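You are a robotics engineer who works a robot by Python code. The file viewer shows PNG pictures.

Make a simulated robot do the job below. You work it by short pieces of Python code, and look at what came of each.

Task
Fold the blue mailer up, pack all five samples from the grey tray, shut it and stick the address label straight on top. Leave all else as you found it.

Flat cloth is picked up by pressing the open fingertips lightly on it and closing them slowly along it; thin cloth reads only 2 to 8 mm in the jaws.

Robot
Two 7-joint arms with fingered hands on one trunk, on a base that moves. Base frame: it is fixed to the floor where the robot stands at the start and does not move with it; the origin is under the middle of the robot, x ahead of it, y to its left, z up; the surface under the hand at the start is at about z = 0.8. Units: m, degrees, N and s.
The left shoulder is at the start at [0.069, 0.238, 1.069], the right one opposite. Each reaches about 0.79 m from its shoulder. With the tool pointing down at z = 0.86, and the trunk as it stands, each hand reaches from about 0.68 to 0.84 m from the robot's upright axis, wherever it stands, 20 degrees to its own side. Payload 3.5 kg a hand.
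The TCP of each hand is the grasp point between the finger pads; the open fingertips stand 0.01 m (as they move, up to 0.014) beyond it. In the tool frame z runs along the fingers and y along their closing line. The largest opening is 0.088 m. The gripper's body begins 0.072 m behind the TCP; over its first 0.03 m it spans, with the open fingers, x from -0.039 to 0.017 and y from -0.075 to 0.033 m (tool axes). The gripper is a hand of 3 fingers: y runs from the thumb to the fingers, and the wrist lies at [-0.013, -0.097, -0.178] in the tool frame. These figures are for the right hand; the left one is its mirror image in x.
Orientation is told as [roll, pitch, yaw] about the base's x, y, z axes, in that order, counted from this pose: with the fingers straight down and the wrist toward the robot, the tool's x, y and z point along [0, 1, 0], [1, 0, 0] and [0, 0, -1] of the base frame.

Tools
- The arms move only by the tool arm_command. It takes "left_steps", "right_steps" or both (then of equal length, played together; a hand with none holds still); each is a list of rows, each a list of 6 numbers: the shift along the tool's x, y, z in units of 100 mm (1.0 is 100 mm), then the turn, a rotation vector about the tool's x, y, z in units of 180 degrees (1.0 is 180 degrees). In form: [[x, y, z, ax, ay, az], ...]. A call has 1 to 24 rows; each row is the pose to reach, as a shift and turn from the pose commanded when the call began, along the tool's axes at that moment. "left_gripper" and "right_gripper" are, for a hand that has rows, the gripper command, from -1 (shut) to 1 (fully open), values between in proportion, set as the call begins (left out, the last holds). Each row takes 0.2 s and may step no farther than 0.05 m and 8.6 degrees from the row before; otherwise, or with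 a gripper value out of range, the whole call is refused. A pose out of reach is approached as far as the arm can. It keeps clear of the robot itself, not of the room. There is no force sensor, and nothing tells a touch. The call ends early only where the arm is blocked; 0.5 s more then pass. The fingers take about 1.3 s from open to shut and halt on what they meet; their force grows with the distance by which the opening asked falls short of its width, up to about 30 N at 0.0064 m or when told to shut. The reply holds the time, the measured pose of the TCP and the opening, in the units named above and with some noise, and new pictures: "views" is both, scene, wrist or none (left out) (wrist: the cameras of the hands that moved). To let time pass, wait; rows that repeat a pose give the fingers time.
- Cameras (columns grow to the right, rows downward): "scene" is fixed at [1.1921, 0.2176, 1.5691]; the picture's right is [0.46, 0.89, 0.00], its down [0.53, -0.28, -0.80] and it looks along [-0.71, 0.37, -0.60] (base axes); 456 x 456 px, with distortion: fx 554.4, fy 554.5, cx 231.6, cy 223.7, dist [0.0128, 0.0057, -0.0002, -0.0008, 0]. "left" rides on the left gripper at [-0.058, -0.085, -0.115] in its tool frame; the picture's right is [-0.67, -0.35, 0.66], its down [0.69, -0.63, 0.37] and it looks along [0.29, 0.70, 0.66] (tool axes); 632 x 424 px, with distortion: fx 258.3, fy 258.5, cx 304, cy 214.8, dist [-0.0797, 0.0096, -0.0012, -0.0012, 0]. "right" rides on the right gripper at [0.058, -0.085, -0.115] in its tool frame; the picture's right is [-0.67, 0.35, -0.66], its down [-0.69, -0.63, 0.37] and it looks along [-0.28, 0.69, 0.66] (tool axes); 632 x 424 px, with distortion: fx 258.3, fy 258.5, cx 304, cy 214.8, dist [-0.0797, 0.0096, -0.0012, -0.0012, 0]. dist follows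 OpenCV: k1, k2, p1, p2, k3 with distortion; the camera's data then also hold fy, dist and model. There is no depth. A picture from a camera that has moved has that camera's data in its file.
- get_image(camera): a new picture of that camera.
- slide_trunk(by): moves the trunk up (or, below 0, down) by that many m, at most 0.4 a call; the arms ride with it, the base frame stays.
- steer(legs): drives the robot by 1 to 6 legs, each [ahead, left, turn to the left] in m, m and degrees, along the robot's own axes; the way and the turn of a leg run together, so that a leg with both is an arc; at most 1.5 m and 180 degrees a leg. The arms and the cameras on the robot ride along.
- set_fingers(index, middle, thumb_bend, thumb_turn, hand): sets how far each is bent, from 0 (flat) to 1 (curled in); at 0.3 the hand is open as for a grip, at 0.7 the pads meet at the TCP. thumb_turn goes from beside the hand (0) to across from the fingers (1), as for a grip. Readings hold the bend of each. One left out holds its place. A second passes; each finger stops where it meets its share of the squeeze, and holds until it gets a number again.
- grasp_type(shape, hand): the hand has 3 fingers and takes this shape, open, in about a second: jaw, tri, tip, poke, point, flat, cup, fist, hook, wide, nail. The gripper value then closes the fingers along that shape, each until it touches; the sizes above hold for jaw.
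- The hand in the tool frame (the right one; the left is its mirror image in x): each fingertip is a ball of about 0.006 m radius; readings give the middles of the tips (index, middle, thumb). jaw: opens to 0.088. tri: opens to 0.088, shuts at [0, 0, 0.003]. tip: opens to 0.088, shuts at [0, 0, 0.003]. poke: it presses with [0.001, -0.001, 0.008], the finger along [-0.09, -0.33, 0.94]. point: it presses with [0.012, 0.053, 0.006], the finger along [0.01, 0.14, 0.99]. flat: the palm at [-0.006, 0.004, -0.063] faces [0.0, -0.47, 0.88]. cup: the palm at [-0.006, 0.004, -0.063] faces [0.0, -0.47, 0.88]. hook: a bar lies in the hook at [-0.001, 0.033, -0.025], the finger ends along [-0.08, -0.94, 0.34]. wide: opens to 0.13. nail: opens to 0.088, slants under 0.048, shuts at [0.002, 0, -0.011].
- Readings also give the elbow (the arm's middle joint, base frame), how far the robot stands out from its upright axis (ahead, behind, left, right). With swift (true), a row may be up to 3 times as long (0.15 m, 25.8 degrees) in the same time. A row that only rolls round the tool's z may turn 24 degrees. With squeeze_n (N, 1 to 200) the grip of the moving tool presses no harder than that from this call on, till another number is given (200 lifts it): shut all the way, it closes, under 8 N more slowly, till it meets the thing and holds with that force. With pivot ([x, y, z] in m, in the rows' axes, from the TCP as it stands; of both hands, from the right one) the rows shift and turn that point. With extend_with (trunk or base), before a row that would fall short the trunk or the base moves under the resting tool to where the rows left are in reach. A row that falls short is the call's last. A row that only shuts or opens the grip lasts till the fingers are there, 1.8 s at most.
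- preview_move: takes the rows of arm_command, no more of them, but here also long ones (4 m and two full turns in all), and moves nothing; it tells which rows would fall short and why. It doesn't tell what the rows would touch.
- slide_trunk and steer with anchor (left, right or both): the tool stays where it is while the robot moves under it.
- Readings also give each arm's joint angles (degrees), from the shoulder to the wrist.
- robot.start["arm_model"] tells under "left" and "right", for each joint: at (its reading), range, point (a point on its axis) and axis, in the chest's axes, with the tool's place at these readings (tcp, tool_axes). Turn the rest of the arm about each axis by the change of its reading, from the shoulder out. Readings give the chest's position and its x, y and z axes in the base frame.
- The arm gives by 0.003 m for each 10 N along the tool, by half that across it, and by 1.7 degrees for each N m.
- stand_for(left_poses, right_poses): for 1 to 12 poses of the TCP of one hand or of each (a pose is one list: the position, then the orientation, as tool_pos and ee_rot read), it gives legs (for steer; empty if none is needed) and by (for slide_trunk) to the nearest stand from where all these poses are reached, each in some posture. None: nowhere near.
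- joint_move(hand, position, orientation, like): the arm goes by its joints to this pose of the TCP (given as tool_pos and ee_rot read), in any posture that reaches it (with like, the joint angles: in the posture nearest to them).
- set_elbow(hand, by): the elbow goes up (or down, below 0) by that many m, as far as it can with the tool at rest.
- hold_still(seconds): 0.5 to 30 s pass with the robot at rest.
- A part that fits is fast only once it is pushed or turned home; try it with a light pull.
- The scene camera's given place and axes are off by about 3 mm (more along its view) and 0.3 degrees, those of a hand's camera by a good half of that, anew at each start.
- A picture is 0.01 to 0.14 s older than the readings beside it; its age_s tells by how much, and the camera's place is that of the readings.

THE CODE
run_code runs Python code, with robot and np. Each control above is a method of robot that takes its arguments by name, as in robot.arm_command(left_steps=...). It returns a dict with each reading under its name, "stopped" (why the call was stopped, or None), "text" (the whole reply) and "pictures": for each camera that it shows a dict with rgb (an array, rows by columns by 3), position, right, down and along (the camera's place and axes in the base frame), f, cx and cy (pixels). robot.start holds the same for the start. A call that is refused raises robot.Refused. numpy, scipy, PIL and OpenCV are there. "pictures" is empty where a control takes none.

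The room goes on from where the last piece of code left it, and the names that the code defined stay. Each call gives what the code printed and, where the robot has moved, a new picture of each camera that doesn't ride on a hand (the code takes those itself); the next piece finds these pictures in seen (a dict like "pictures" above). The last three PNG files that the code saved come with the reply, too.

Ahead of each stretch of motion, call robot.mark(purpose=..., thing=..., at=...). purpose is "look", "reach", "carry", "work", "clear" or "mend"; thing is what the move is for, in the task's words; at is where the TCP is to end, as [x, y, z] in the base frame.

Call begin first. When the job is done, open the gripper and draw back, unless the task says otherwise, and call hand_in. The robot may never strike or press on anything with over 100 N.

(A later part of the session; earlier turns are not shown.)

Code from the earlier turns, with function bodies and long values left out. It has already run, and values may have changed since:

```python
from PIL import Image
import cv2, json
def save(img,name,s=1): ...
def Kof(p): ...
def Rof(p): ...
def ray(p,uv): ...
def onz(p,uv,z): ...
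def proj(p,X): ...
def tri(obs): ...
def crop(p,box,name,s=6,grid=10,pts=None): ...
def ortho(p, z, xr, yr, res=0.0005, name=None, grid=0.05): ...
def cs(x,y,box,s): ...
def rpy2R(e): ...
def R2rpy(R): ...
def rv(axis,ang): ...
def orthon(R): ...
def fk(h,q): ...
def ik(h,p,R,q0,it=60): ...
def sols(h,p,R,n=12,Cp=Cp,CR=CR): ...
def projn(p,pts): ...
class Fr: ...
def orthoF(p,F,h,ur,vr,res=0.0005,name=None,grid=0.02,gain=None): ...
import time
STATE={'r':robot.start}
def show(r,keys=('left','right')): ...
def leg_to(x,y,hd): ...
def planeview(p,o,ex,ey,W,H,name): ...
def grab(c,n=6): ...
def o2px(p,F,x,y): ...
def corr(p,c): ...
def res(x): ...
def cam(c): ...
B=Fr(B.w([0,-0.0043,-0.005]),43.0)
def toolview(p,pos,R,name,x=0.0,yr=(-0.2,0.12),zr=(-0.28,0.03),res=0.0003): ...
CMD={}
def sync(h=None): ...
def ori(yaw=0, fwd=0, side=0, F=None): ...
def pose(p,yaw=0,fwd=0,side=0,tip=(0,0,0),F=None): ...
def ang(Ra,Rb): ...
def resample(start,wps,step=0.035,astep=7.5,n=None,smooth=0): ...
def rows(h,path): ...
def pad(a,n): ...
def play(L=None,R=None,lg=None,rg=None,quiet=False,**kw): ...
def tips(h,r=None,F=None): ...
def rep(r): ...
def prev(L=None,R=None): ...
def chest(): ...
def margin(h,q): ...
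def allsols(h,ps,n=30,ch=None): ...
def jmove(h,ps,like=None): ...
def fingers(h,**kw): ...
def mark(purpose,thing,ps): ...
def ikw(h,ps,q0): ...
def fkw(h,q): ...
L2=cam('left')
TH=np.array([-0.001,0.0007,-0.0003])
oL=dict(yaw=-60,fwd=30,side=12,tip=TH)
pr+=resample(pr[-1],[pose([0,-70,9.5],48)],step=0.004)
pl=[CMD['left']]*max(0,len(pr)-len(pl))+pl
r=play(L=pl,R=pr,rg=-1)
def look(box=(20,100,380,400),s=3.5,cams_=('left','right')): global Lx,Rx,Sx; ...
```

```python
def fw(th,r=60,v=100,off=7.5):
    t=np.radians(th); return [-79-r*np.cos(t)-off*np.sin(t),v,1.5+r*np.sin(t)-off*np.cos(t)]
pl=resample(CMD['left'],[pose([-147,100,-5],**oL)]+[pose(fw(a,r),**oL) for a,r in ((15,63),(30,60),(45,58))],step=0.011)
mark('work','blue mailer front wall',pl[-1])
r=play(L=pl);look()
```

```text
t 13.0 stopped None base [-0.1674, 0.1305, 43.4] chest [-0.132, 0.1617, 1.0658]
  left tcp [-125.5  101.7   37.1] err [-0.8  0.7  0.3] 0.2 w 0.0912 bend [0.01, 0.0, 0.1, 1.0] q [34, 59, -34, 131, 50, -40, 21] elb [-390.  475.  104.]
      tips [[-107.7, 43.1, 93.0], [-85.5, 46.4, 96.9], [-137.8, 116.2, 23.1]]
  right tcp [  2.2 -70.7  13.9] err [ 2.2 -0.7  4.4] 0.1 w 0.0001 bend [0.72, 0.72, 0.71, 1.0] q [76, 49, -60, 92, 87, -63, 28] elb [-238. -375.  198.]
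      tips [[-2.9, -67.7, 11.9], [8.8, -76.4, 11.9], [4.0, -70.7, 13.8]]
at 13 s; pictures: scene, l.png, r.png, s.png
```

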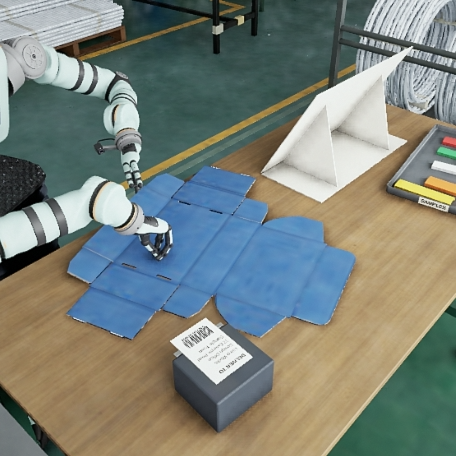

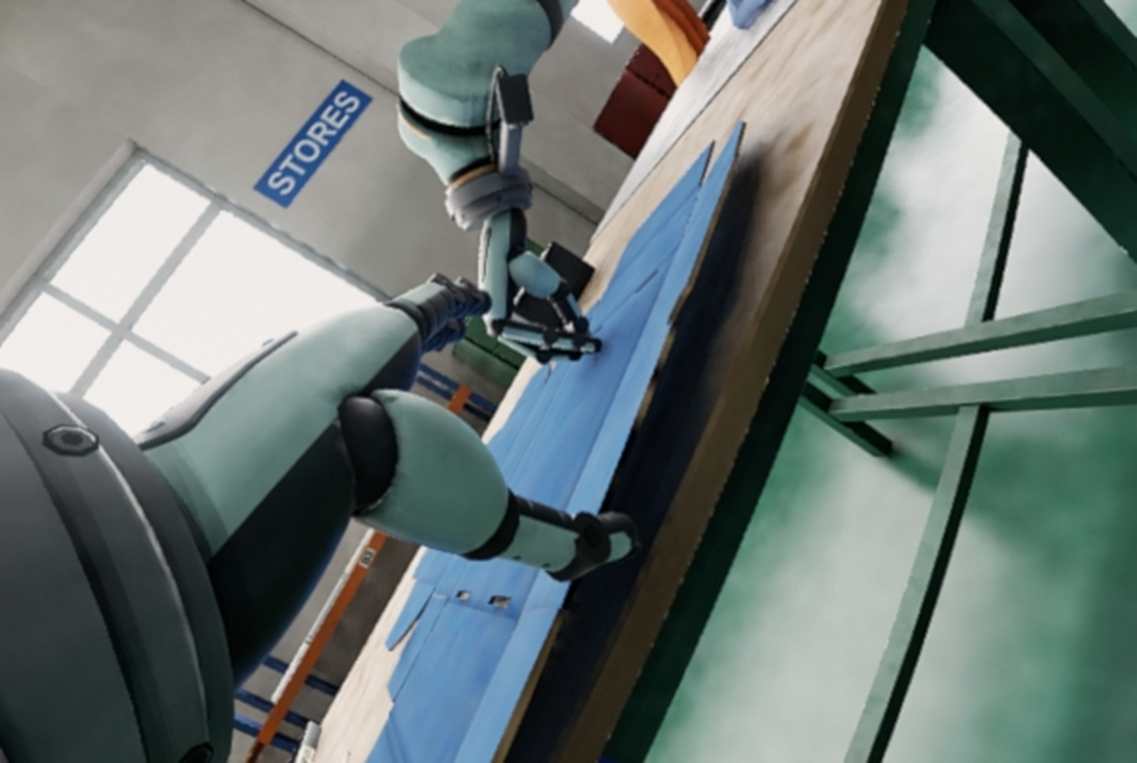

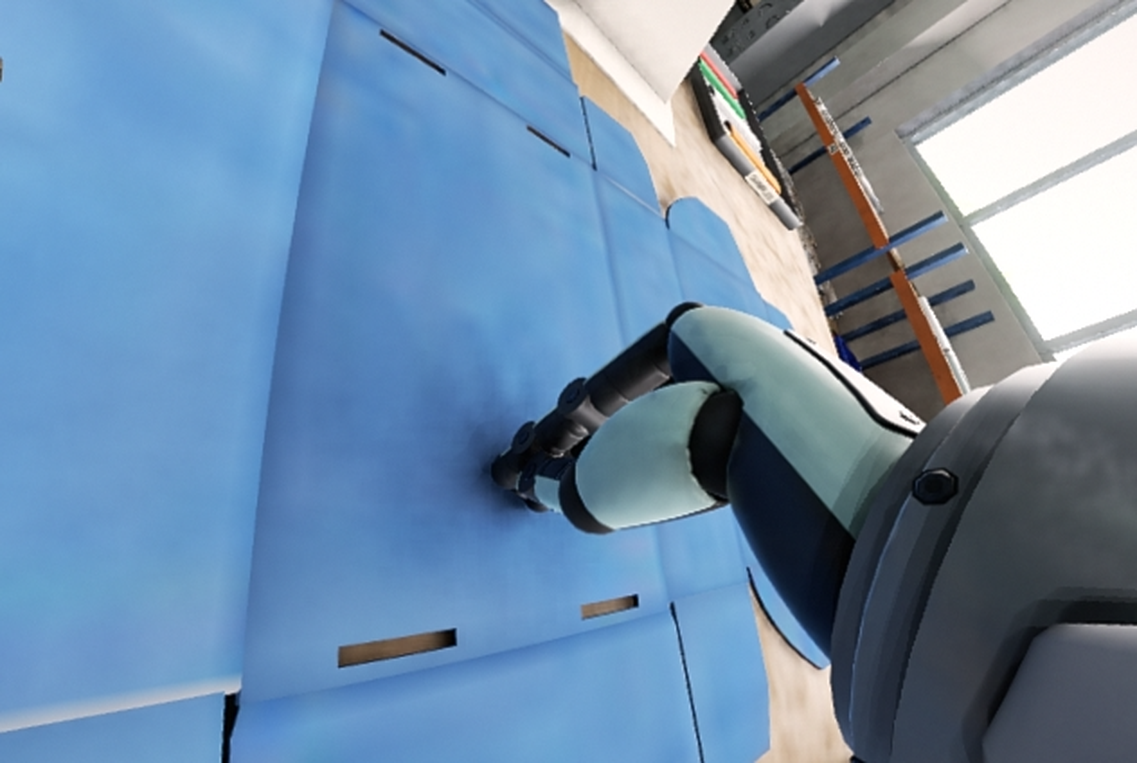

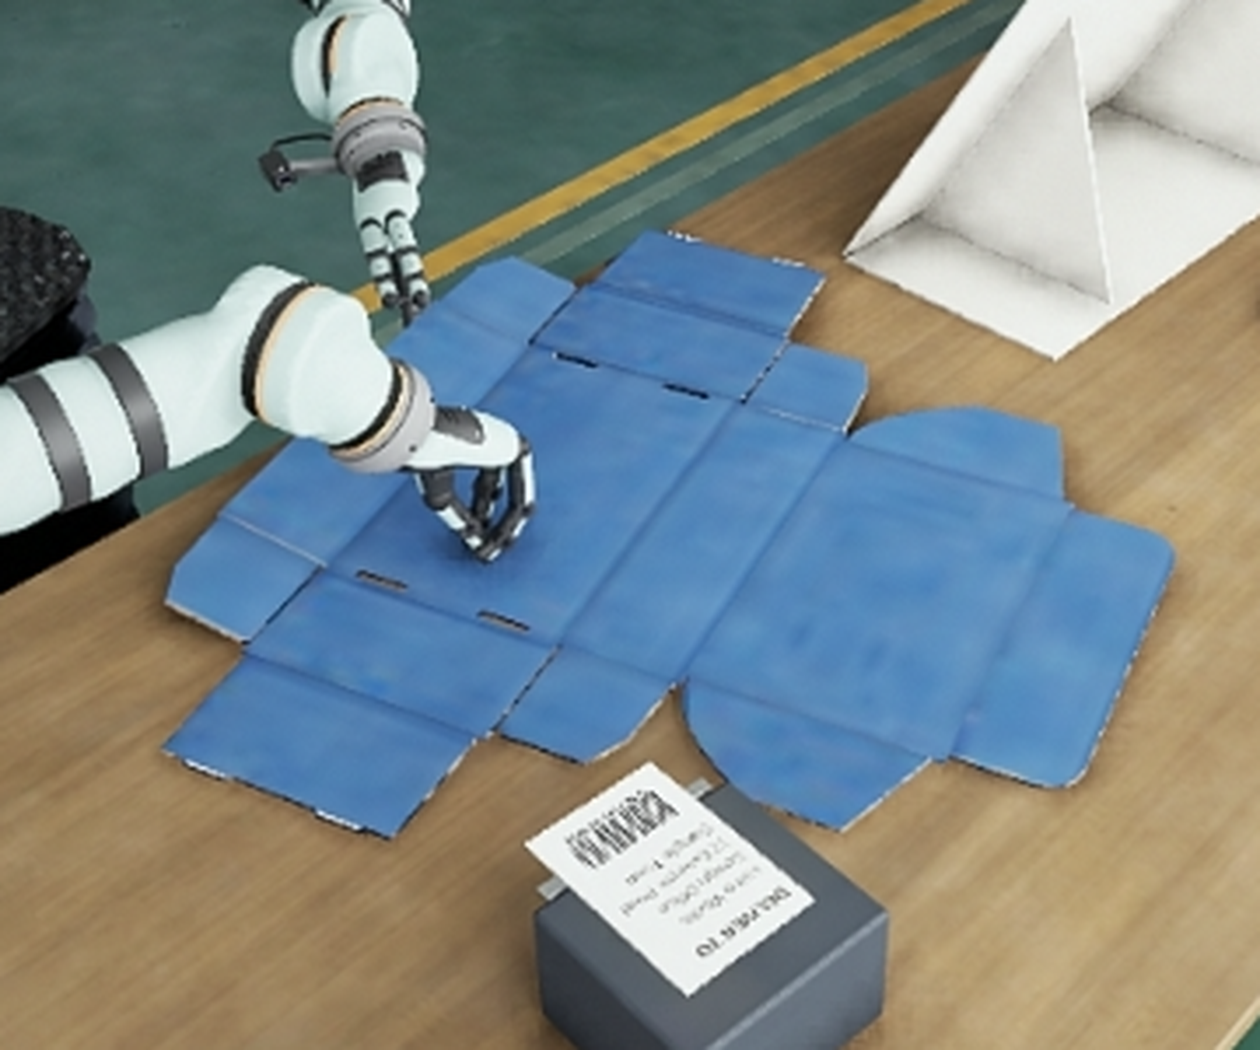

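```python
def mir(P): return [(u,-v) for u,v in P]
earF=[(-83,121.5),(-83,197),(-138,197),(-151,173),(-155,121.5)]
earB=[(83,121.5),(83,197),(138,197),(151,173),(155,121.5)]
dust=[(157,113.5),(160,126),(173,146),(196,166),(222,182),(280,182),(304,113.5)]
PAN={'base':(None,None,[(-79,-125),(-79,125),(79,125),(79,-125)]),
'F':('base',((-79,0),(0,1,0)),[(-79,-121.5),(-79,121.5),(-157,121.5),(-157,10),(-147,6),(-147,-6),(-157,-10),(-157,-121.5)]),
'Bk':('base',((79,0),(0,-1,0)),[(79,-121.5),(79,121.5),(156,121.5),(156,-121.5)]),
'lid':('Bk',((156,0),(0,-1,0)),[(156,-113.5),(156,113.5),(312,113.5),(312,-113.5)]),
'tuck':('lid',((312,0),(0,-1,0)),[(312,-111),(312,111),(368,108),(378,102),(383,90),(383,-90),(378,-102),(368,-108)])}
for s_,sg in (('L',1),('R',-1)):
    m=(lambda P:P) if sg>0 else mir
    PAN['eF'+s_]=('F',((0,sg*121.5),(sg,0,0)),m(earF)); PAN['eB'+s_]=('Bk',((0,sg*121.5),(sg,0,0)),m(earB))
    PAN['d'+s_]=('lid',((0,sg*113.5),(sg,0,0)),m(dust))
    PAN['s'+s_]=('base',((0,sg*125),(sg,0,0)),m([(-79.5,125),(79.5,125),(79.5,202),(-79.5,202)]))
    PAN['r'+s_]=('s'+s_,((0,sg*202),(sg,0,0)),m([(-76,202),(76,202),(76,209),(-76,209)]))
    PAN['i'+s_]=('r'+s_,((0,sg*209),(sg,0,0)),m([(-76,209),(76,209),(73,284),(-73,284)]))
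def panT(S):
    # S: u,v,h (mm, in B0), yaw, rx, ry and hinge angles; returns panel -> (R,t) in world metres
    R=B0.R@rv([0,0,1],S['yaw'])@rv([1,0,0],S.get('rx',0))@rv([0,1,0],S.get('ry',0))
    T={'base':(R,B0.w(np.array([S['u'],S['v'],1.5+S.get('h',0)])/1000))}
    for k,(par,hg,poly) in PAN.items():
        if par is None: continue
        a=S.get(k,0)
        if k[0] in 'ri' and 'roll'+k[1] in S: a=S['roll'+k[1]]/2
        Rp,tp=T[par];p=np.array([*hg[0],0])/1000;Rh=rv(hg[1],a)
        T[k]=(Rp@Rh,tp+Rp@(p-Rh@p))
    return T
def pt(S,k,u,v,w=0,T=None):
    R,t=(T or panT(S))[k]; return t+R@(np.array([u,v,w],float)/1000)
def polys(S,sub=1,w=0):
    T=panT(S);out={}
    for k,(par,hg,poly) in PAN.items():
        P=np.c_[np.array(poly,float),np.full(len(poly),w)]/1000
        if sub>1: P=np.concatenate([np.linspace(a,b,max(1,int(np.ceil(np.linalg.norm(b-a)/0.02))),endpoint=False) for a,b in zip(P,np.roll(P,-1,0))])
        out[k]=T[k][1]+P@T[k][0].T
    return out
def pproj(p,P):
    Xc=(P-np.array(p['position']))@Rof(p).T
    z=np.maximum(Xc[:,2],1e-3); xn=Xc[:,0]/z; yn=Xc[:,1]/z; r=np.hypot(xn,yn); k=np.minimum(1,2.2/np.maximum(r,1e-9)); xn*=k;yn*=k; r2=xn*xn+yn*yn
    k1,k2,p1,p2,k3=p['dist']; rad=1+k1*r2+k2*r2*r2
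    return np.c_[(xn*rad+2*p1*xn*yn+p2*(r2+2*xn*xn))*p['f']+p['cx'],(yn*rad+p1*(r2+2*yn*yn)+2*p2*xn*yn)*p['fy']+p['cy']]
def render(p,S,Ps=None):
    H,W=p['rgb'].shape[:2];m=np.zeros((2*H,2*W),np.uint8)
    for Q in (Ps or [polys(S,2,1.2),polys(S,2,-1.2)]):
        for k,P in Q.items(): cv2.fillPoly(m,[((pproj(p,P)*2+.5)*16).astype(np.int32)],255,8,4)
    return cv2.resize(m,(W,H),interpolation=cv2.INTER_AREA).astype(np.float32)/255
def classes(p):
    im=p['rgb'].astype(np.float32);r,g,b=im[...,0],im[...,1],im[...,2]
    blue=(b>1.35*r+8)&(b>1.08*g)&(b>45)
    bg=(r>1.08*b+3)&(r>40)
    if p['cam']=='scene': bg|=(g>1.15*r)&(g>0.98*b)&(g<140)&(g>45)
    known=blue|bg
    known=cv2.morphologyEx(known.astype(np.uint8),cv2.MORPH_CLOSE,np.ones((3,3)))>0
    blue=cv2.morphologyEx(blue.astype(np.uint8),cv2.MORPH_CLOSE,np.ones((3,3)))>0
    return blue.astype(np.float32),known.astype(np.float32)
def fit(S,keys,ps,sig=(6,3,1.2),it=5,prior=0.02):
    S=dict(S);x0=np.array([S.get(k,0) for k in keys],float);x=x0.copy();cl=[classes(p) for p in ps]
    near=[cv2.dilate(render(p,S),np.ones((61,61)))>0 for p in ps]
    def f(x,sg):
        S.update(zip(keys,x));Ps=[polys(S,2,1.2),polys(S,2,-1.2)];o=[]
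        for p,(b,k),n in zip(ps,cl,near):
            d=cv2.GaussianBlur((render(p,S,Ps)-b)*k*n,(0,0),sg);o.append(d[::2,::2].ravel()*(1 if p['cam']=='scene' else 0.6))
        return np.r_[np.concatenate(o),(x-x0)*prior]
    for sg in sig:
        for i in range(it):
            e=f(x,sg);st=[(0.3 if k in('yaw','rx','ry') else 1.0 if k in 'uvh' else 1.5)*max(1,sg/3) for k in keys]
            J=np.array([(f(x+s*np.eye(len(x))[j],sg)-f(x-s*np.eye(len(x))[j],sg))/(2*s) for j,s in enumerate(st)]).T
            dx=-np.linalg.solve(J.T@J+1e-3*np.eye(len(x)),J.T@e);best=(e@e,x)
            for a in (0.5,1,2):
                e2=f(x+a*dx,sg)
                if e2@e2<best[0]: best=(e2@e2,x+a*dx)
            if best[1] is x: break
            x=best[1]
    S.update(zip(keys,x));print({k:round(float(S[k]),1) for k in S},round(float(best[0])));return S
def overlay(p,S,name,box=None,s=2,extra=None):
    H,W=p['rgb'].shape[:2];x0,y0,x1,y1=box or (0,0,W,H)
    im=cv2.resize(p['rgb'][y0:y1,x0:x1],None,fx=s,fy=s,interpolation=cv2.INTER_CUBIC).copy()
    if S:
      for k,P in polys(S,2).items():
        cv2.polylines(im,[(((pproj(p,P)-[x0,y0]+.5)*s-.5)*16).astype(np.int32)],True,(255,60,0),1,cv2.LINE_AA,4)
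    if extra is not None:
        for q in pproj(p,np.array(extra).reshape(-1,3)): cv2.circle(im,tuple((((q-[x0,y0]+.5)*s)).astype(int).tolist()),3,(255,255,0),-1)
    Image.fromarray(im).save(name)
def ov(S,box=(20,100,380,400),s=3.5):
    overlay(Lx,S,'l.png',s=2);overlay(Rx,S,'r.png',s=2);overlay(Sx,S,'s.png',box,s)
B0=B
t0=time.time()
S=fit(dict(u=0,v=-8,yaw=-5,F=20,h=0,rx=0,ry=0,Bk=0),['u','v','yaw','F','h','rx','ry','Bk'],[Sx,Lx,Rx]);print(time.time()-t0)
ov(S)
```

```text
{'u': 10.6, 'v': 3.0, 'yaw': -5.7, 'F': 10.4, 'h': 6.1, 'rx': 1.5, 'ry': 1.0, 'Bk': 1.9} 500
9.695499897003174
at 13 s; pictures: l.png, r.png, s.png
```

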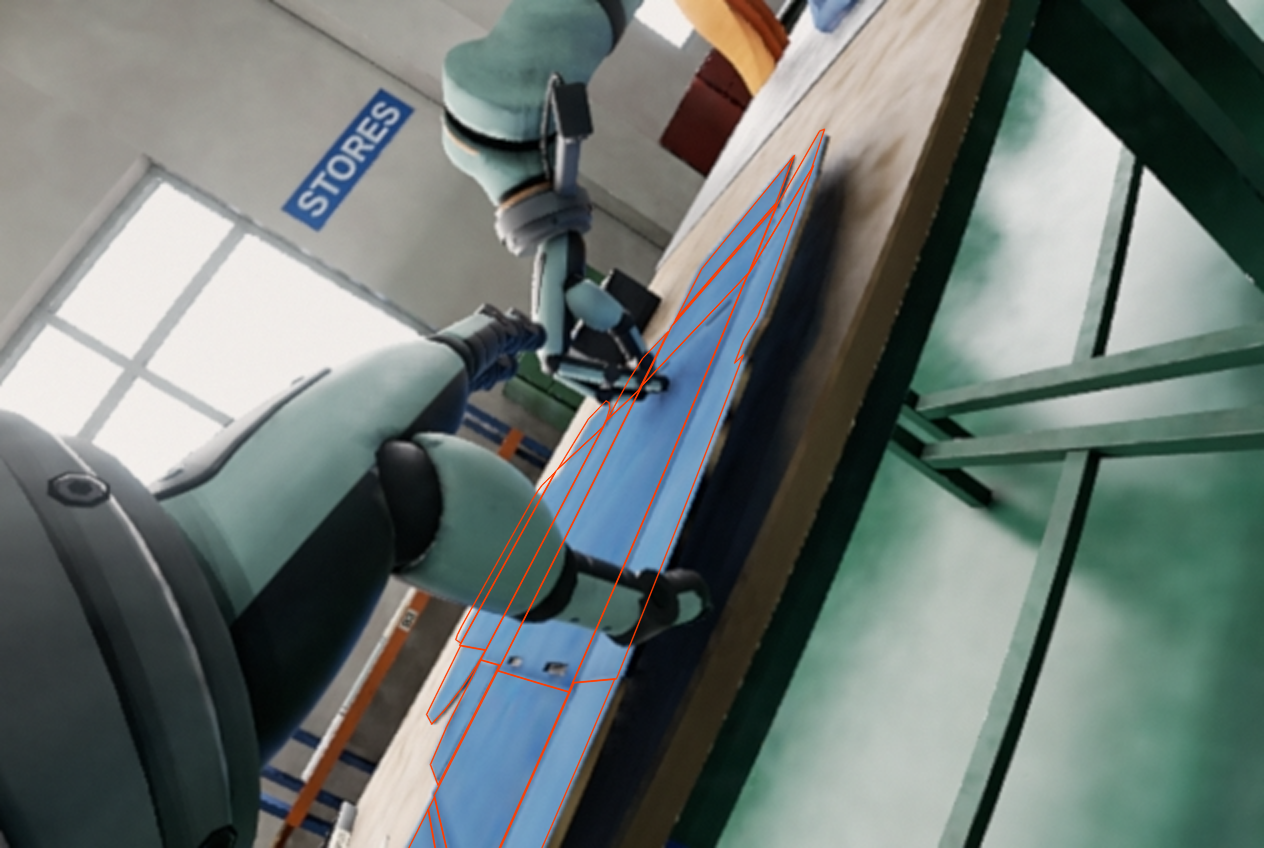

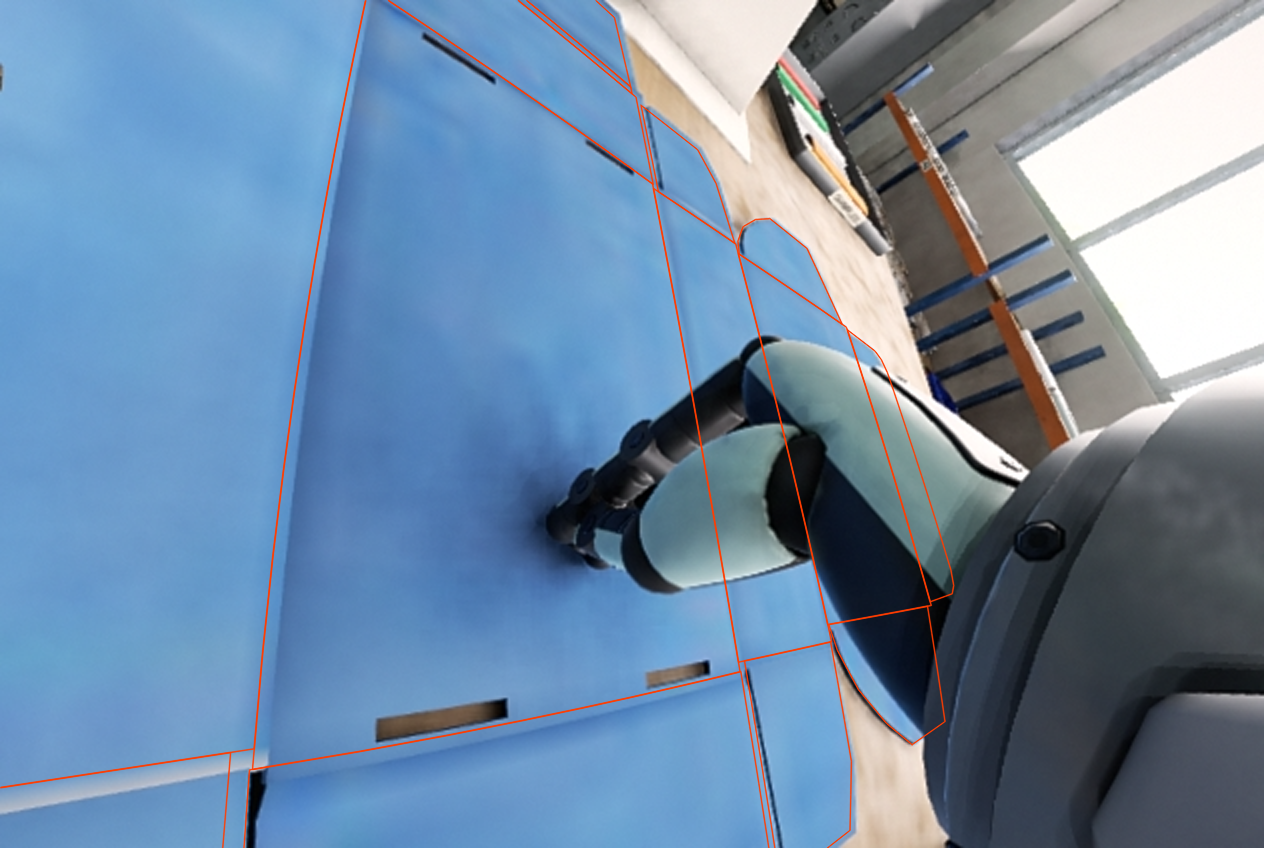

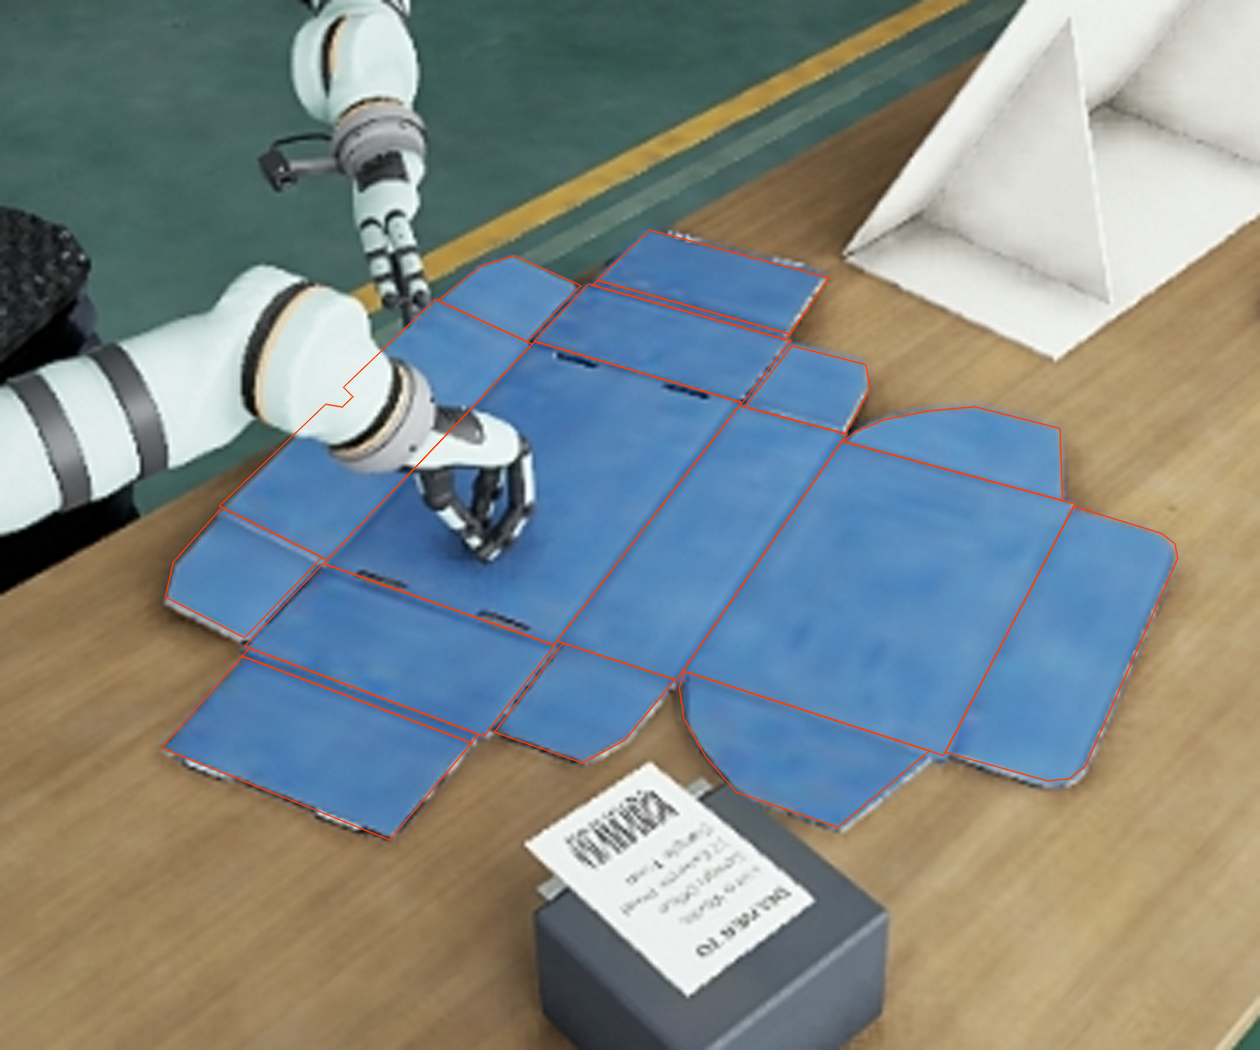

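```python
pr=resample(CMD['right'],[pose([0,-70,2.0],48)],step=0.0025)
mark('work','blue mailer base',pr[-1])
r=play(R=pr);look(cams_=())
S=fit(S,['u','v','yaw','F','h','rx','ry','Bk'],[Sx,Lx,Rx],sig=(3,1.2));ov(S)
```

```text
t 13.8 stopped None base [-0.1674, 0.1305, 43.4] chest [-0.1342, 0.1599, 1.0675]
  left tcp [-125.8  101.3   38.1] err [-1.1  0.3  1.3] 0.1 w 0.0856 bend [0.01, 0.0, 0.79, 1.0] q [34, 58, -34, 131, 50, -40, 21] elb [-392.  474.  106.]
      tips [[-108.0, 42.5, 93.9], [-85.8, 45.8, 97.8], [-135.3, 111.5, 26.5]]
  right tcp [  3.  -69.4  10. ] err [3.  0.6 8. ] 0.3 w 0.0001 bend [0.72, 0.72, 0.73, 1.0] q [76, 49, -60, 91, 86, -62, 28] elb [-238. -371.  195.]
      tips [[-3.4, -68.7, 7.6], [9.6, -75.1, 8.0], [5.7, -68.3, 9.5]]
{'u': 14.8, 'v': 2.8, 'yaw': -6.7, 'F': -1.5, 'h': -0.4, 'rx': -0.5, 'ry': 1.2, 'Bk': 2.5} 326
at 14 s; pictures: scene, l.png, r.png, s.png
```

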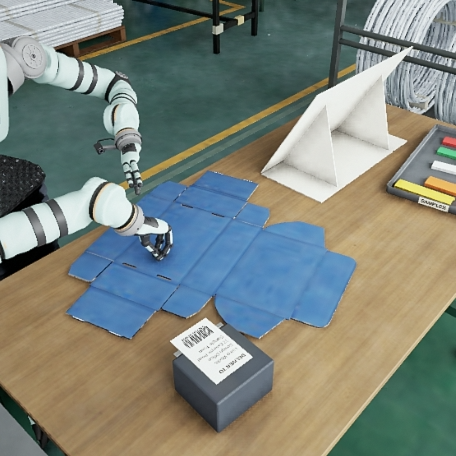

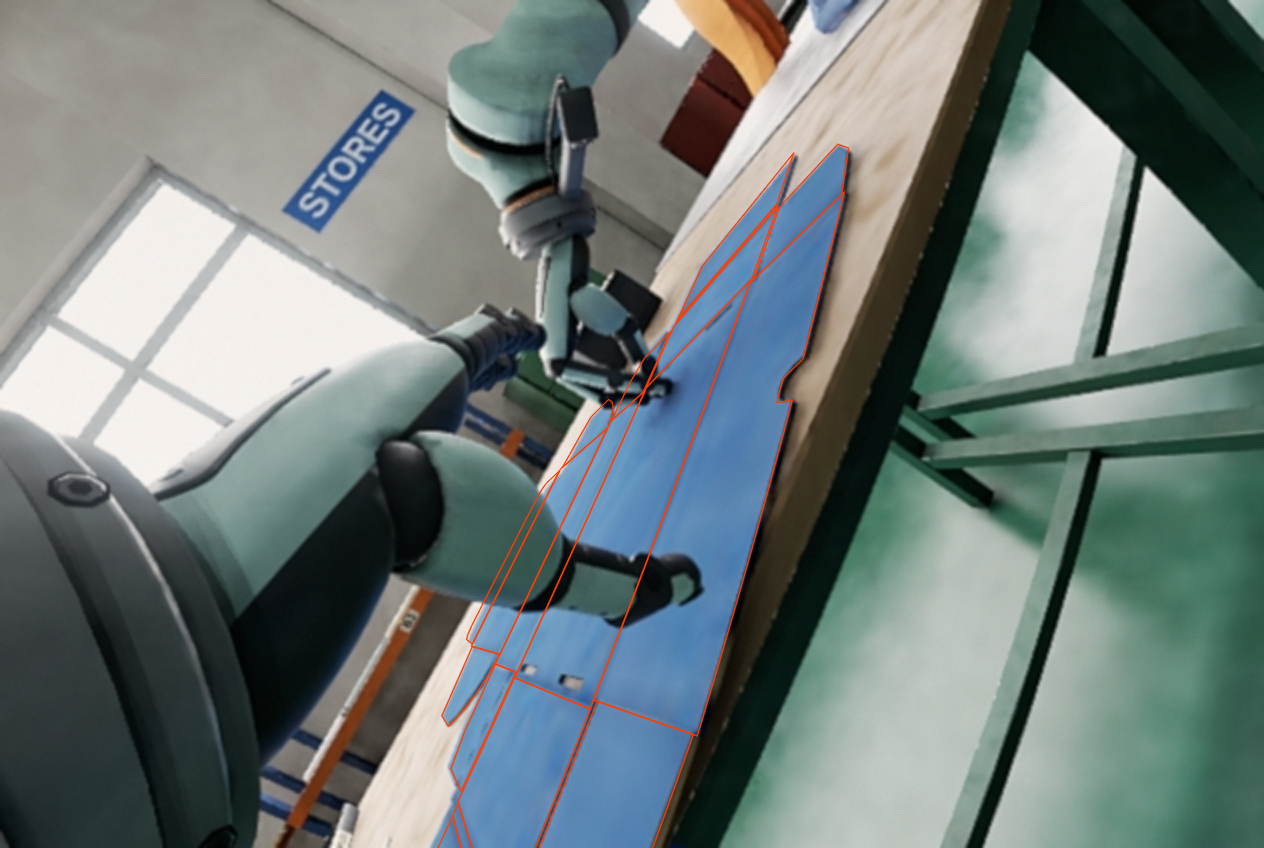

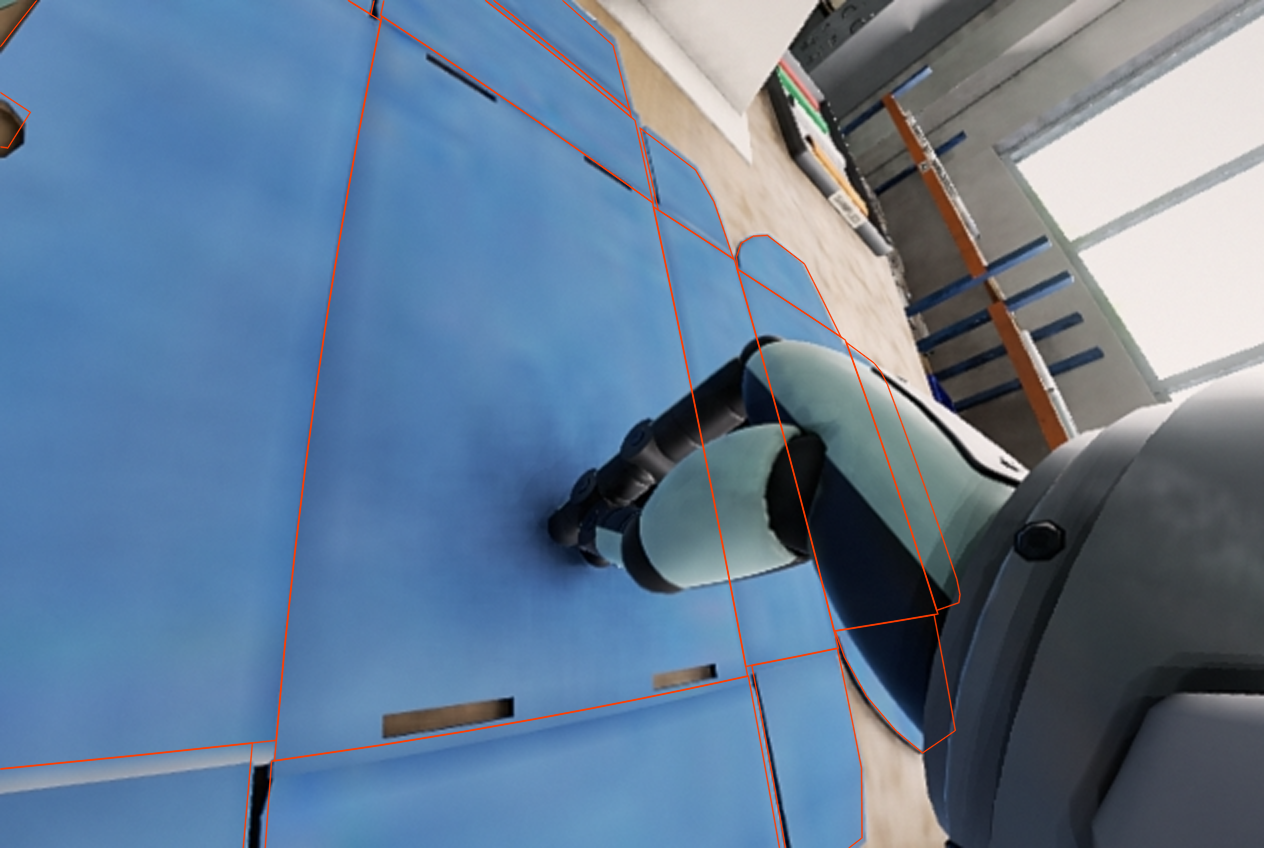

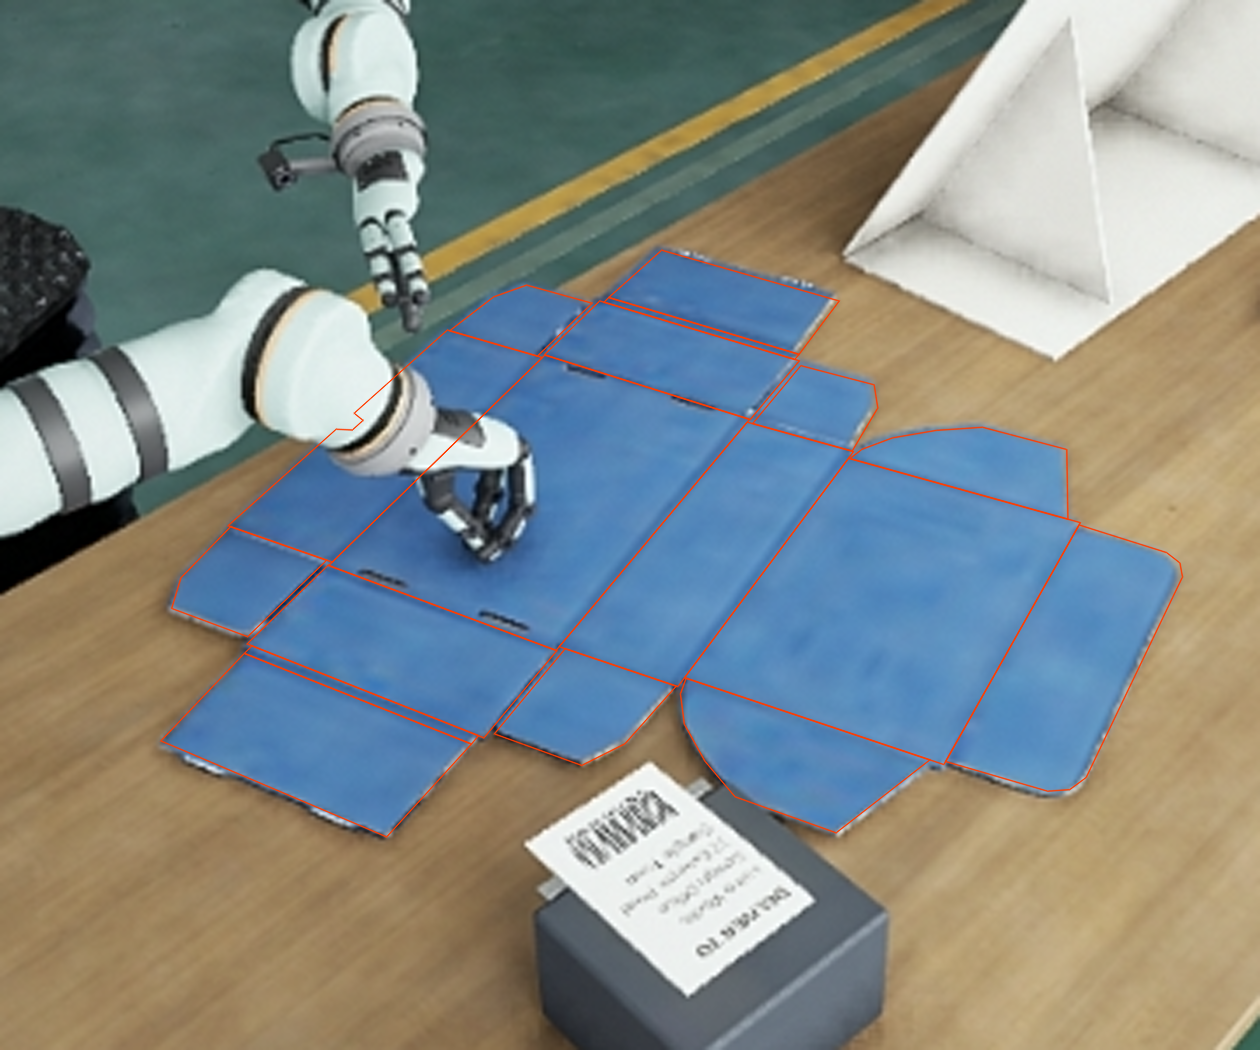

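```python
r=robot.get_image(camera='left'); print(r['text'])
S.update(h=0,rx=0,ry=0,Bk=0,F=0)
S=fit(S,['u','v','yaw','F'],[Sx,Lx,Rx],sig=(3,1.2))
crop(Lx,(230,200,400,340),'a.png',7,grid=0)
crop(Sx,(100,190,200,280),'b.png',10,grid=0)
crop(Sx,(180,280,320,360),'c.png',8,grid=0)
```

```text
taken
{'u': 14.6, 'v': 2.7, 'yaw': -6.5, 'F': 1.0, 'h': 0.0, 'rx': 0.0, 'ry': 0.0, 'Bk': 0.0} 358
at 14 s; pictures: a.png, b.png, c.png
```

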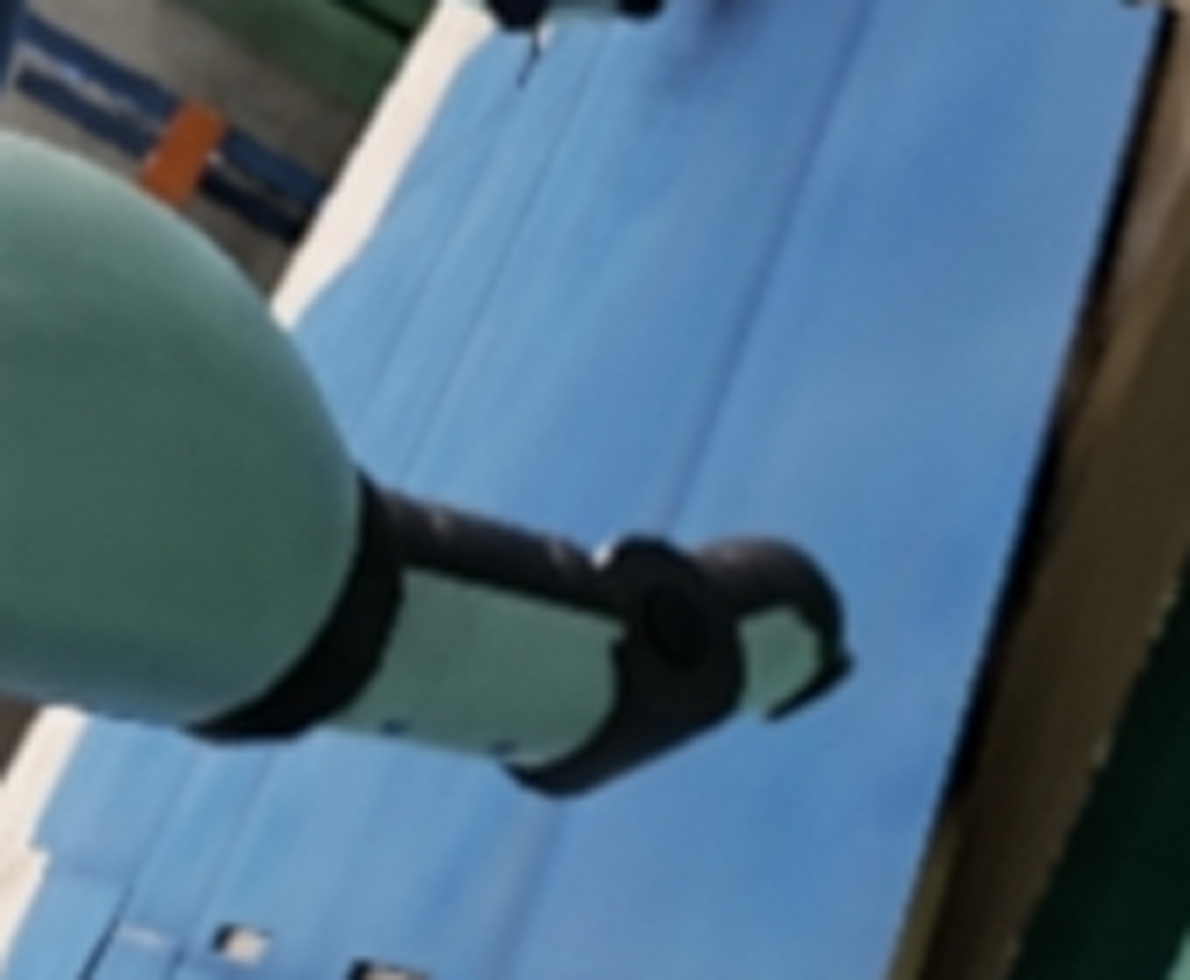

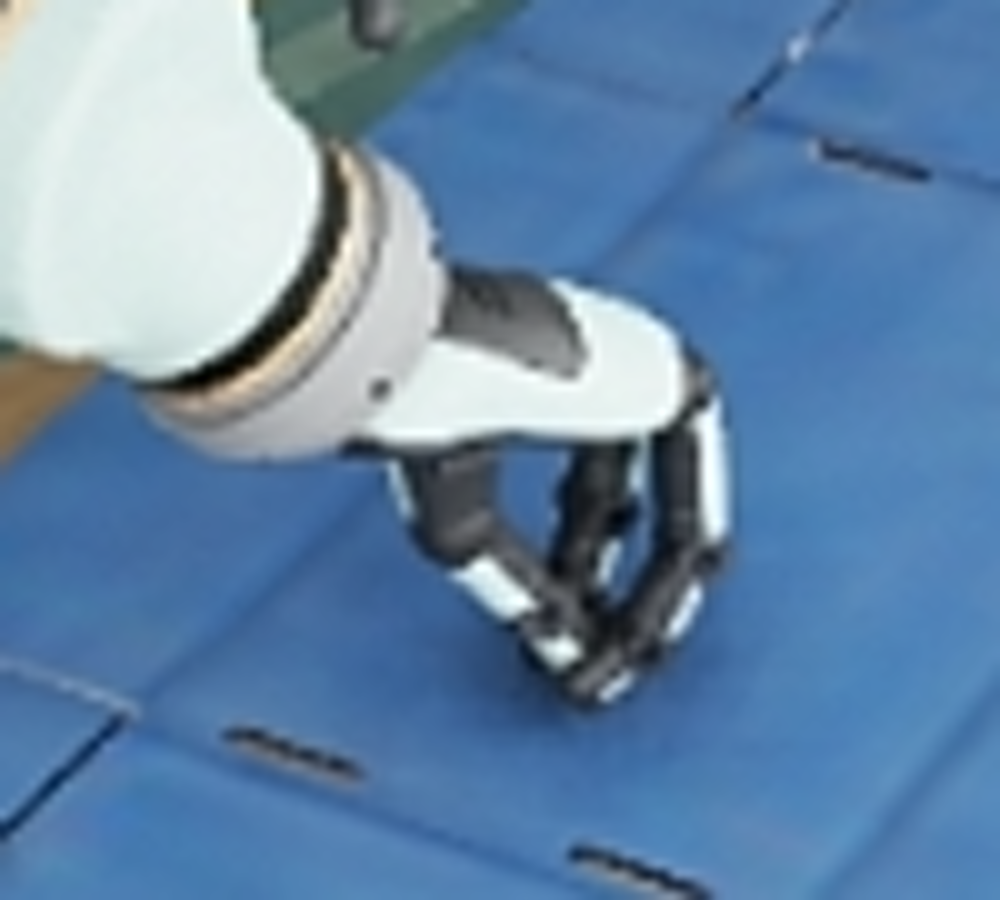

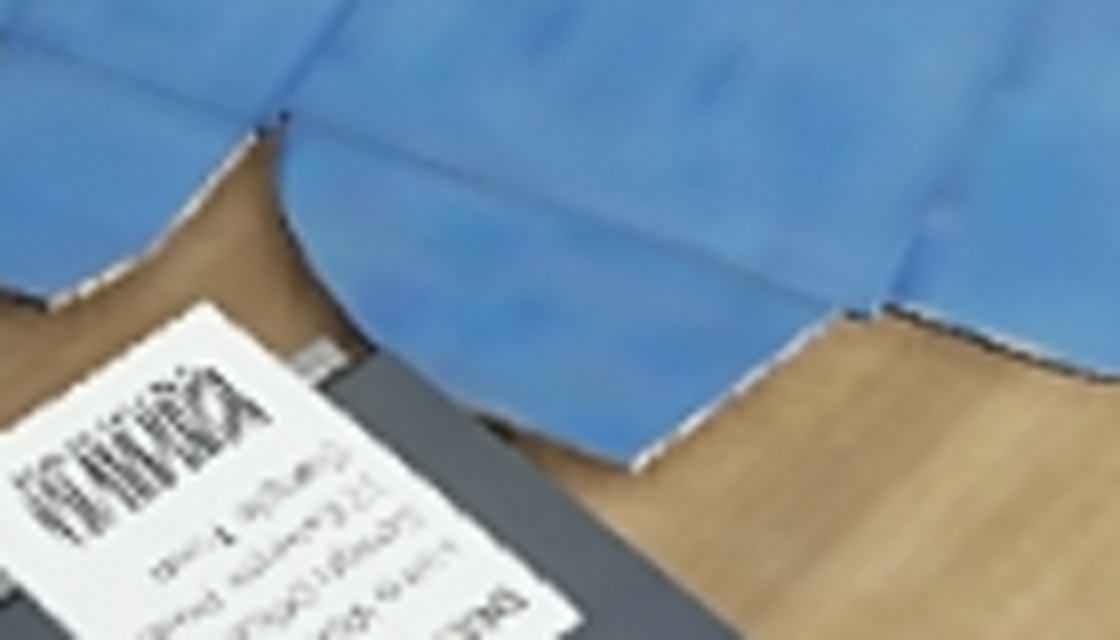

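```python
def frameS(S): return Fr(B0.w([S['u']/1000,S['v']/1000,0]),B0.yaw+S['yaw'])
FT=np.array([0.0,0.0888,-0.016])
def spat(p,psi,al,roll=0,tip=FT,F=None):
    # flat fingers pointing along heading psi, al degrees downhill; roll 0 = palm up, 180 = palm down
    F=F or B;a=np.radians(al);s=np.radians(psi)
    f=np.array([np.cos(s)*np.cos(a),np.sin(s)*np.cos(a),-np.sin(a)]);n=np.array([np.cos(s)*np.sin(a),np.sin(s)*np.sin(a),np.cos(a)])
    n=rv(f,roll)@n; c,d=0.751,0.660
    y=c*f-d*n;z=d*f+c*n;R=F.R@orthon(np.array([np.cross(y,z),y,z]).T)
    return (F.w(np.array(p,float)/1000)-R@np.array(tip,float),R)
F1=Fr(B0.w([-0.012,0.008,0]),B0.yaw-6.5)
keys={'under':spat([-135,95,-14],-35,25,F=F1),'wallup':spat([-55,90,58],-35,30,F=F1),'ear0':spat([-65,180,55],-35,30,F=F1),'ear1':spat([-10,100,50],-80,30,F=F1),
'bear':spat([130,200,6],-65,22,F=F1),'back':spat([135,105,8],-65,20,F=F1),'backup':spat([60,105,60],-65,20,F=F1),'side':spat([-30,280,5],-65,22,F=F1),'sideup':spat([0,125,140],-70,25,F=F1)}
for k,ps in keys.items():
    So=allsols('left',ps,40);print(k,len(So))
    for q,e in sorted(So,key=lambda s:s[1][2]):
        if 60<e[2]<330 and margin('left',q)>5: print('   ',q.round().astype(int).tolist(),e.round(),round(margin('left',q)))
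```

```text
under 10
    [22, 67, -42, 138, 157, 30, 61] [-449.  505.  124.] 6
    [22, 67, -43, 138, 155, 30, 62] [-446.  506.  127.] 6
    [41, 76, -65, 139, 133, 38, 87] [-400.  513.  182.] 5
    [44, 77, -68, 139, -29, -40, -70] [-394.  513.  189.] 5
wallup 11
    [34, 50, -22, 131, 52, -53, -144] [-385.  449.   78.] 13
    [67, 76, -67, 133, 13, -35, -91] [-337.  493.  242.] 11
    [89, 79, -93, 133, -5, -37, -66] [-318.  480.  300.] 11
    [94, 78, -99, 133, 153, 38, 100] [-314.  475.  311.] 11
ear0 9
    [27, 76, -22, 128, 58, -24, -152] [-432.  524.  183.] 16
    [32, 82, -30, 128, -143, 18, 32] [-425.  528.  212.] 16
    [37, 85, -37, 128, -155, 15, 48] [-419.  530.  234.] 9
    [37, 85, -37, 128, 32, -15, -124] [-419.  530.  234.] 16
    [44, 88, -46, 129, 15, -14, -106] [-413.  529.  254.] 15
ear1 18
    [51, 36, -8, 81, 134, -96, 147] [-303.  379.   84.] 25
    [51, 39, -12, 81, -98, 92, -90] [-303.  390.   93.] 62
    [53, 44, -19, 81, 140, -85, 140] [-303.  407.  110.] 24
    [53, 45, -21, 81, -86, 83, -90] [-302.  411.  115.] 63
    [54, 47, -23, 82, 143, -82, 137] [-302.  415.  121.] 21
    [56, 51, -30, 82, 148, -76, 132] [-300.  428.  141.] 16
    [56, 52, -30, 82, 148, -76, 132] [-300.  429.  141.] 16
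    [57, 52, -31, 82, 149, -75, 131] [-300.  430.  143.] 15
    [62, 58, -43, 82, -60, 68, -95] [-296.  443.  175.] 62
    [62, 58, -44, 82, 158, -68, 122] [-296.  443.  176.] 6
    [66, 61, -52, 82, -51, 65, -98] [-293.  448.  196.] 62
    [66, 61, -52, 82, -51, 65, -98] [-293.  448.  196.] 62
    [67, 61, -53, 82, -50, 64, -99] [-292.  448.  198.] 62
    [74, 65, -66, 83, -37, 61, -105] [-287.  450.  228.] 61
bear 0
back 11
    [69, 18, 16, 32, -122, 93, -117] [-235.  279.  127.] 30
    [71, 15, 28, 32, 104, -98, 120] [-233.  267.  127.] 30
    [69, 27, -14, 32, 140, -82, 112] [-236.  306.  136.] 24
    [70, 29, -24, 32, -76, 79, -115] [-235.  313.  142.] 30
    [71, 30, -26, 32, 151, -78, 109] [-234.  314.  144.] 13
    [71, 30, -27, 32, -72, 78, -115] [-234.  315.  144.] 30
    [71, 30, -27, 32, -72, 78, -115] [-234.  315.  144.] 30
    [92, 9, 122, 33, 126, 114, -149] [-206.  223.  192.] 23
    [93, 10, 127, 33, 16, -114, 104] [-205.  225.  196.] 20
    [93, 10, 128, 32, 120, 113, -151] [-205.  225.  198.] 19
    [86, 39, -96, 33, 2, 72, -133] [-217.  326.  202.] 31
backup 13
    [50, 26, 2, 76, 121, -84, 141] [-300.  337.   61.] 31
    [55, 46, -26, 76, 144, -60, 124] [-298.  409.  119.] 20
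    [55, 47, -29, 76, 146, -58, 122] [-297.  414.  125.] 18
    [56, 48, -30, 76, 147, -58, 122] [-297.  414.  127.] 17
    [60, 53, -40, 76, -50, 53, -94] [-293.  427.  152.] 68
    [61, 54, -43, 76, -47, 52, -96] [-292.  429.  158.] 68
    [64, 56, -49, 76, -38, 50, -100] [-288.  434.  174.] 68
    [85, 63, -88, 77, 6, 48, -128] [-267.  432.  255.] 44
    [87, 63, -91, 77, -145, -49, 75] [-265.  430.  261.] 19
    [93, 63, -102, 77, 19, 51, -138] [-258.  422.  280.] 34
    [113, 1, 140, 76, 24, -148, 113] [-208.  145.  281.] 7
    [102, 60, -118, 77, 32, 58, -148] [-247.  404.  309.] 24
side 14
    [36, 40, 13, 70, 144, -105, 136] [-368.  422.   62.] 20
    [36, 46, 5, 69, 149, -98, 130] [-375.  442.   77.] 15
    [35, 49, 1, 69, 152, -95, 127] [-377.  451.   86.] 12
    [35, 52, -4, 70, 156, -91, 124] [-379.  460.   96.] 8
    [36, 53, -6, 70, -76, 90, -111] [-379.  464.  101.] 61
    [36, 56, -10, 70, -70, 87, -111] [-380.  471.  111.] 61
    [43, 69, -37, 70, -41, 77, -121] [-373.  497.  170.] 51
    [58, 76, -65, 71, -157, -75, 88] [-356.  501.  218.] 7
    [64, 78, -76, 71, -149, -75, 84] [-348.  499.  234.] 15
    [66, 78, -80, 71, -147, -76, 82] [-345.  498.  238.] 17
    [68, 78, -83, 71, -8, 76, -141] [-343.  497.  243.] 31
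    [78, 78, -99, 71, 1, 78, -148] [-330.  490.  263.] 24
sideup 15
    [64, 3, 42, 91, 129, -156, -165] [-262.  219.   82.] 7
    [51, 39, 0, 90, -102, 89, -73] [-304.  396.   98.] 54
    [54, 54, -17, 91, 141, -71, 146] [-313.  445.  147.] 23
    [58, 62, -28, 91, 150, -62, 136] [-316.  464.  183.] 14
    [59, 64, -31, 91, 153, -61, 134] [-317.  468.  191.] 11
    [59, 64, -32, 91, -59, 60, -79] [-317.  469.  194.] 53
    [64, 69, -41, 91, -49, 56, -83] [-317.  475.  218.] 53
    [80, 76, -68, 92, -23, 50, -99] [-315.  478.  279.] 52
    [83, 77, -71, 92, -20, 49, -101] [-314.  478.  286.] 52
    [84, 77, -74, 92, -18, 49, -103] [-314.  477.  291.] 52
    [89, 77, -80, 92, -13, 49, -107] [-313.  475.  302.] 52
    [97, 78, -93, 92, -157, -50, 92] [-309.  469.  325.] 7
at 14 s; pictures: none, as the robot has not moved
```

```python
B=frameS(S)
mark('mend','blue mailer front wall',CMD['left'])
r=robot.grasp_type(shape='flat',hand='left');rep(r);print(r['left_fingertips'])
F1=Fr(B0.w([-0.008,0.008,0]),B.yaw)
ps=spat([-175,120,25],-42,25,F=F1)
print(ang(CMD['left'][1],ps[1]))
def tipw(ps,t=FT): return B.l(ps[0]+ps[1]@t)*1000
print(tipw(CMD['left']))
R_=B.R.T@CMD['left'][1];print('f',R_@[0,.751,.66],'n',R_@[0,-.66,.751])
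for sgn in (1,-1):
    print(sgn,(B.R.T@spat([0,0,0],-42,25,90*sgn)[1]@[0,-.66,.751]).round(2))
```

```text
t 14.7 stopped None base [-0.1674, 0.1305, 43.4] chest [-0.1344, 0.1598, 1.0673]
  left tcp [-150.7   82.1   37.9] err [-1.1  0.2  1.1] 0.1 w 0.0804 bend [0.01, 0.0, 0.33, 0.08] q [34, 58, -34, 131, 50, -40, 21] elb [-457.  422.  106.]
      tips [[-126.3, 25.7, 93.7], [-104.6, 31.5, 97.6], [-176.6, 35.3, 84.1]]
  right tcp [ -3.4 -72.7  10. ] err [2.9 1.1 8. ] 0.3 w 0.0001 bend [0.72, 0.72, 0.74, 1.0] q [76, 49, -60, 91, 86, -63, 28] elb [-208. -400.  195.]
      tips [[-9.8, -72.7, 7.6], [4.4, -78.4, 8.8], [-0.8, -71.3, 9.5]]
[[-0.0099, 0.0797, -0.0209], [0.0104, 0.0888, -0.0159], [-0.0417, 0.0423, -0.0383]]
168.47411433211747
[-111.15138668   24.42176924   94.73842979]
f [ 0.68924493 -0.70059864 -0.18358644] n [ 0.00397721  0.2570908  -0.9661726 ]
1 [-0.67 -0.74  0.  ]
-1 [0.67 0.74 0.  ]
at 15 s; pictures: scene
```

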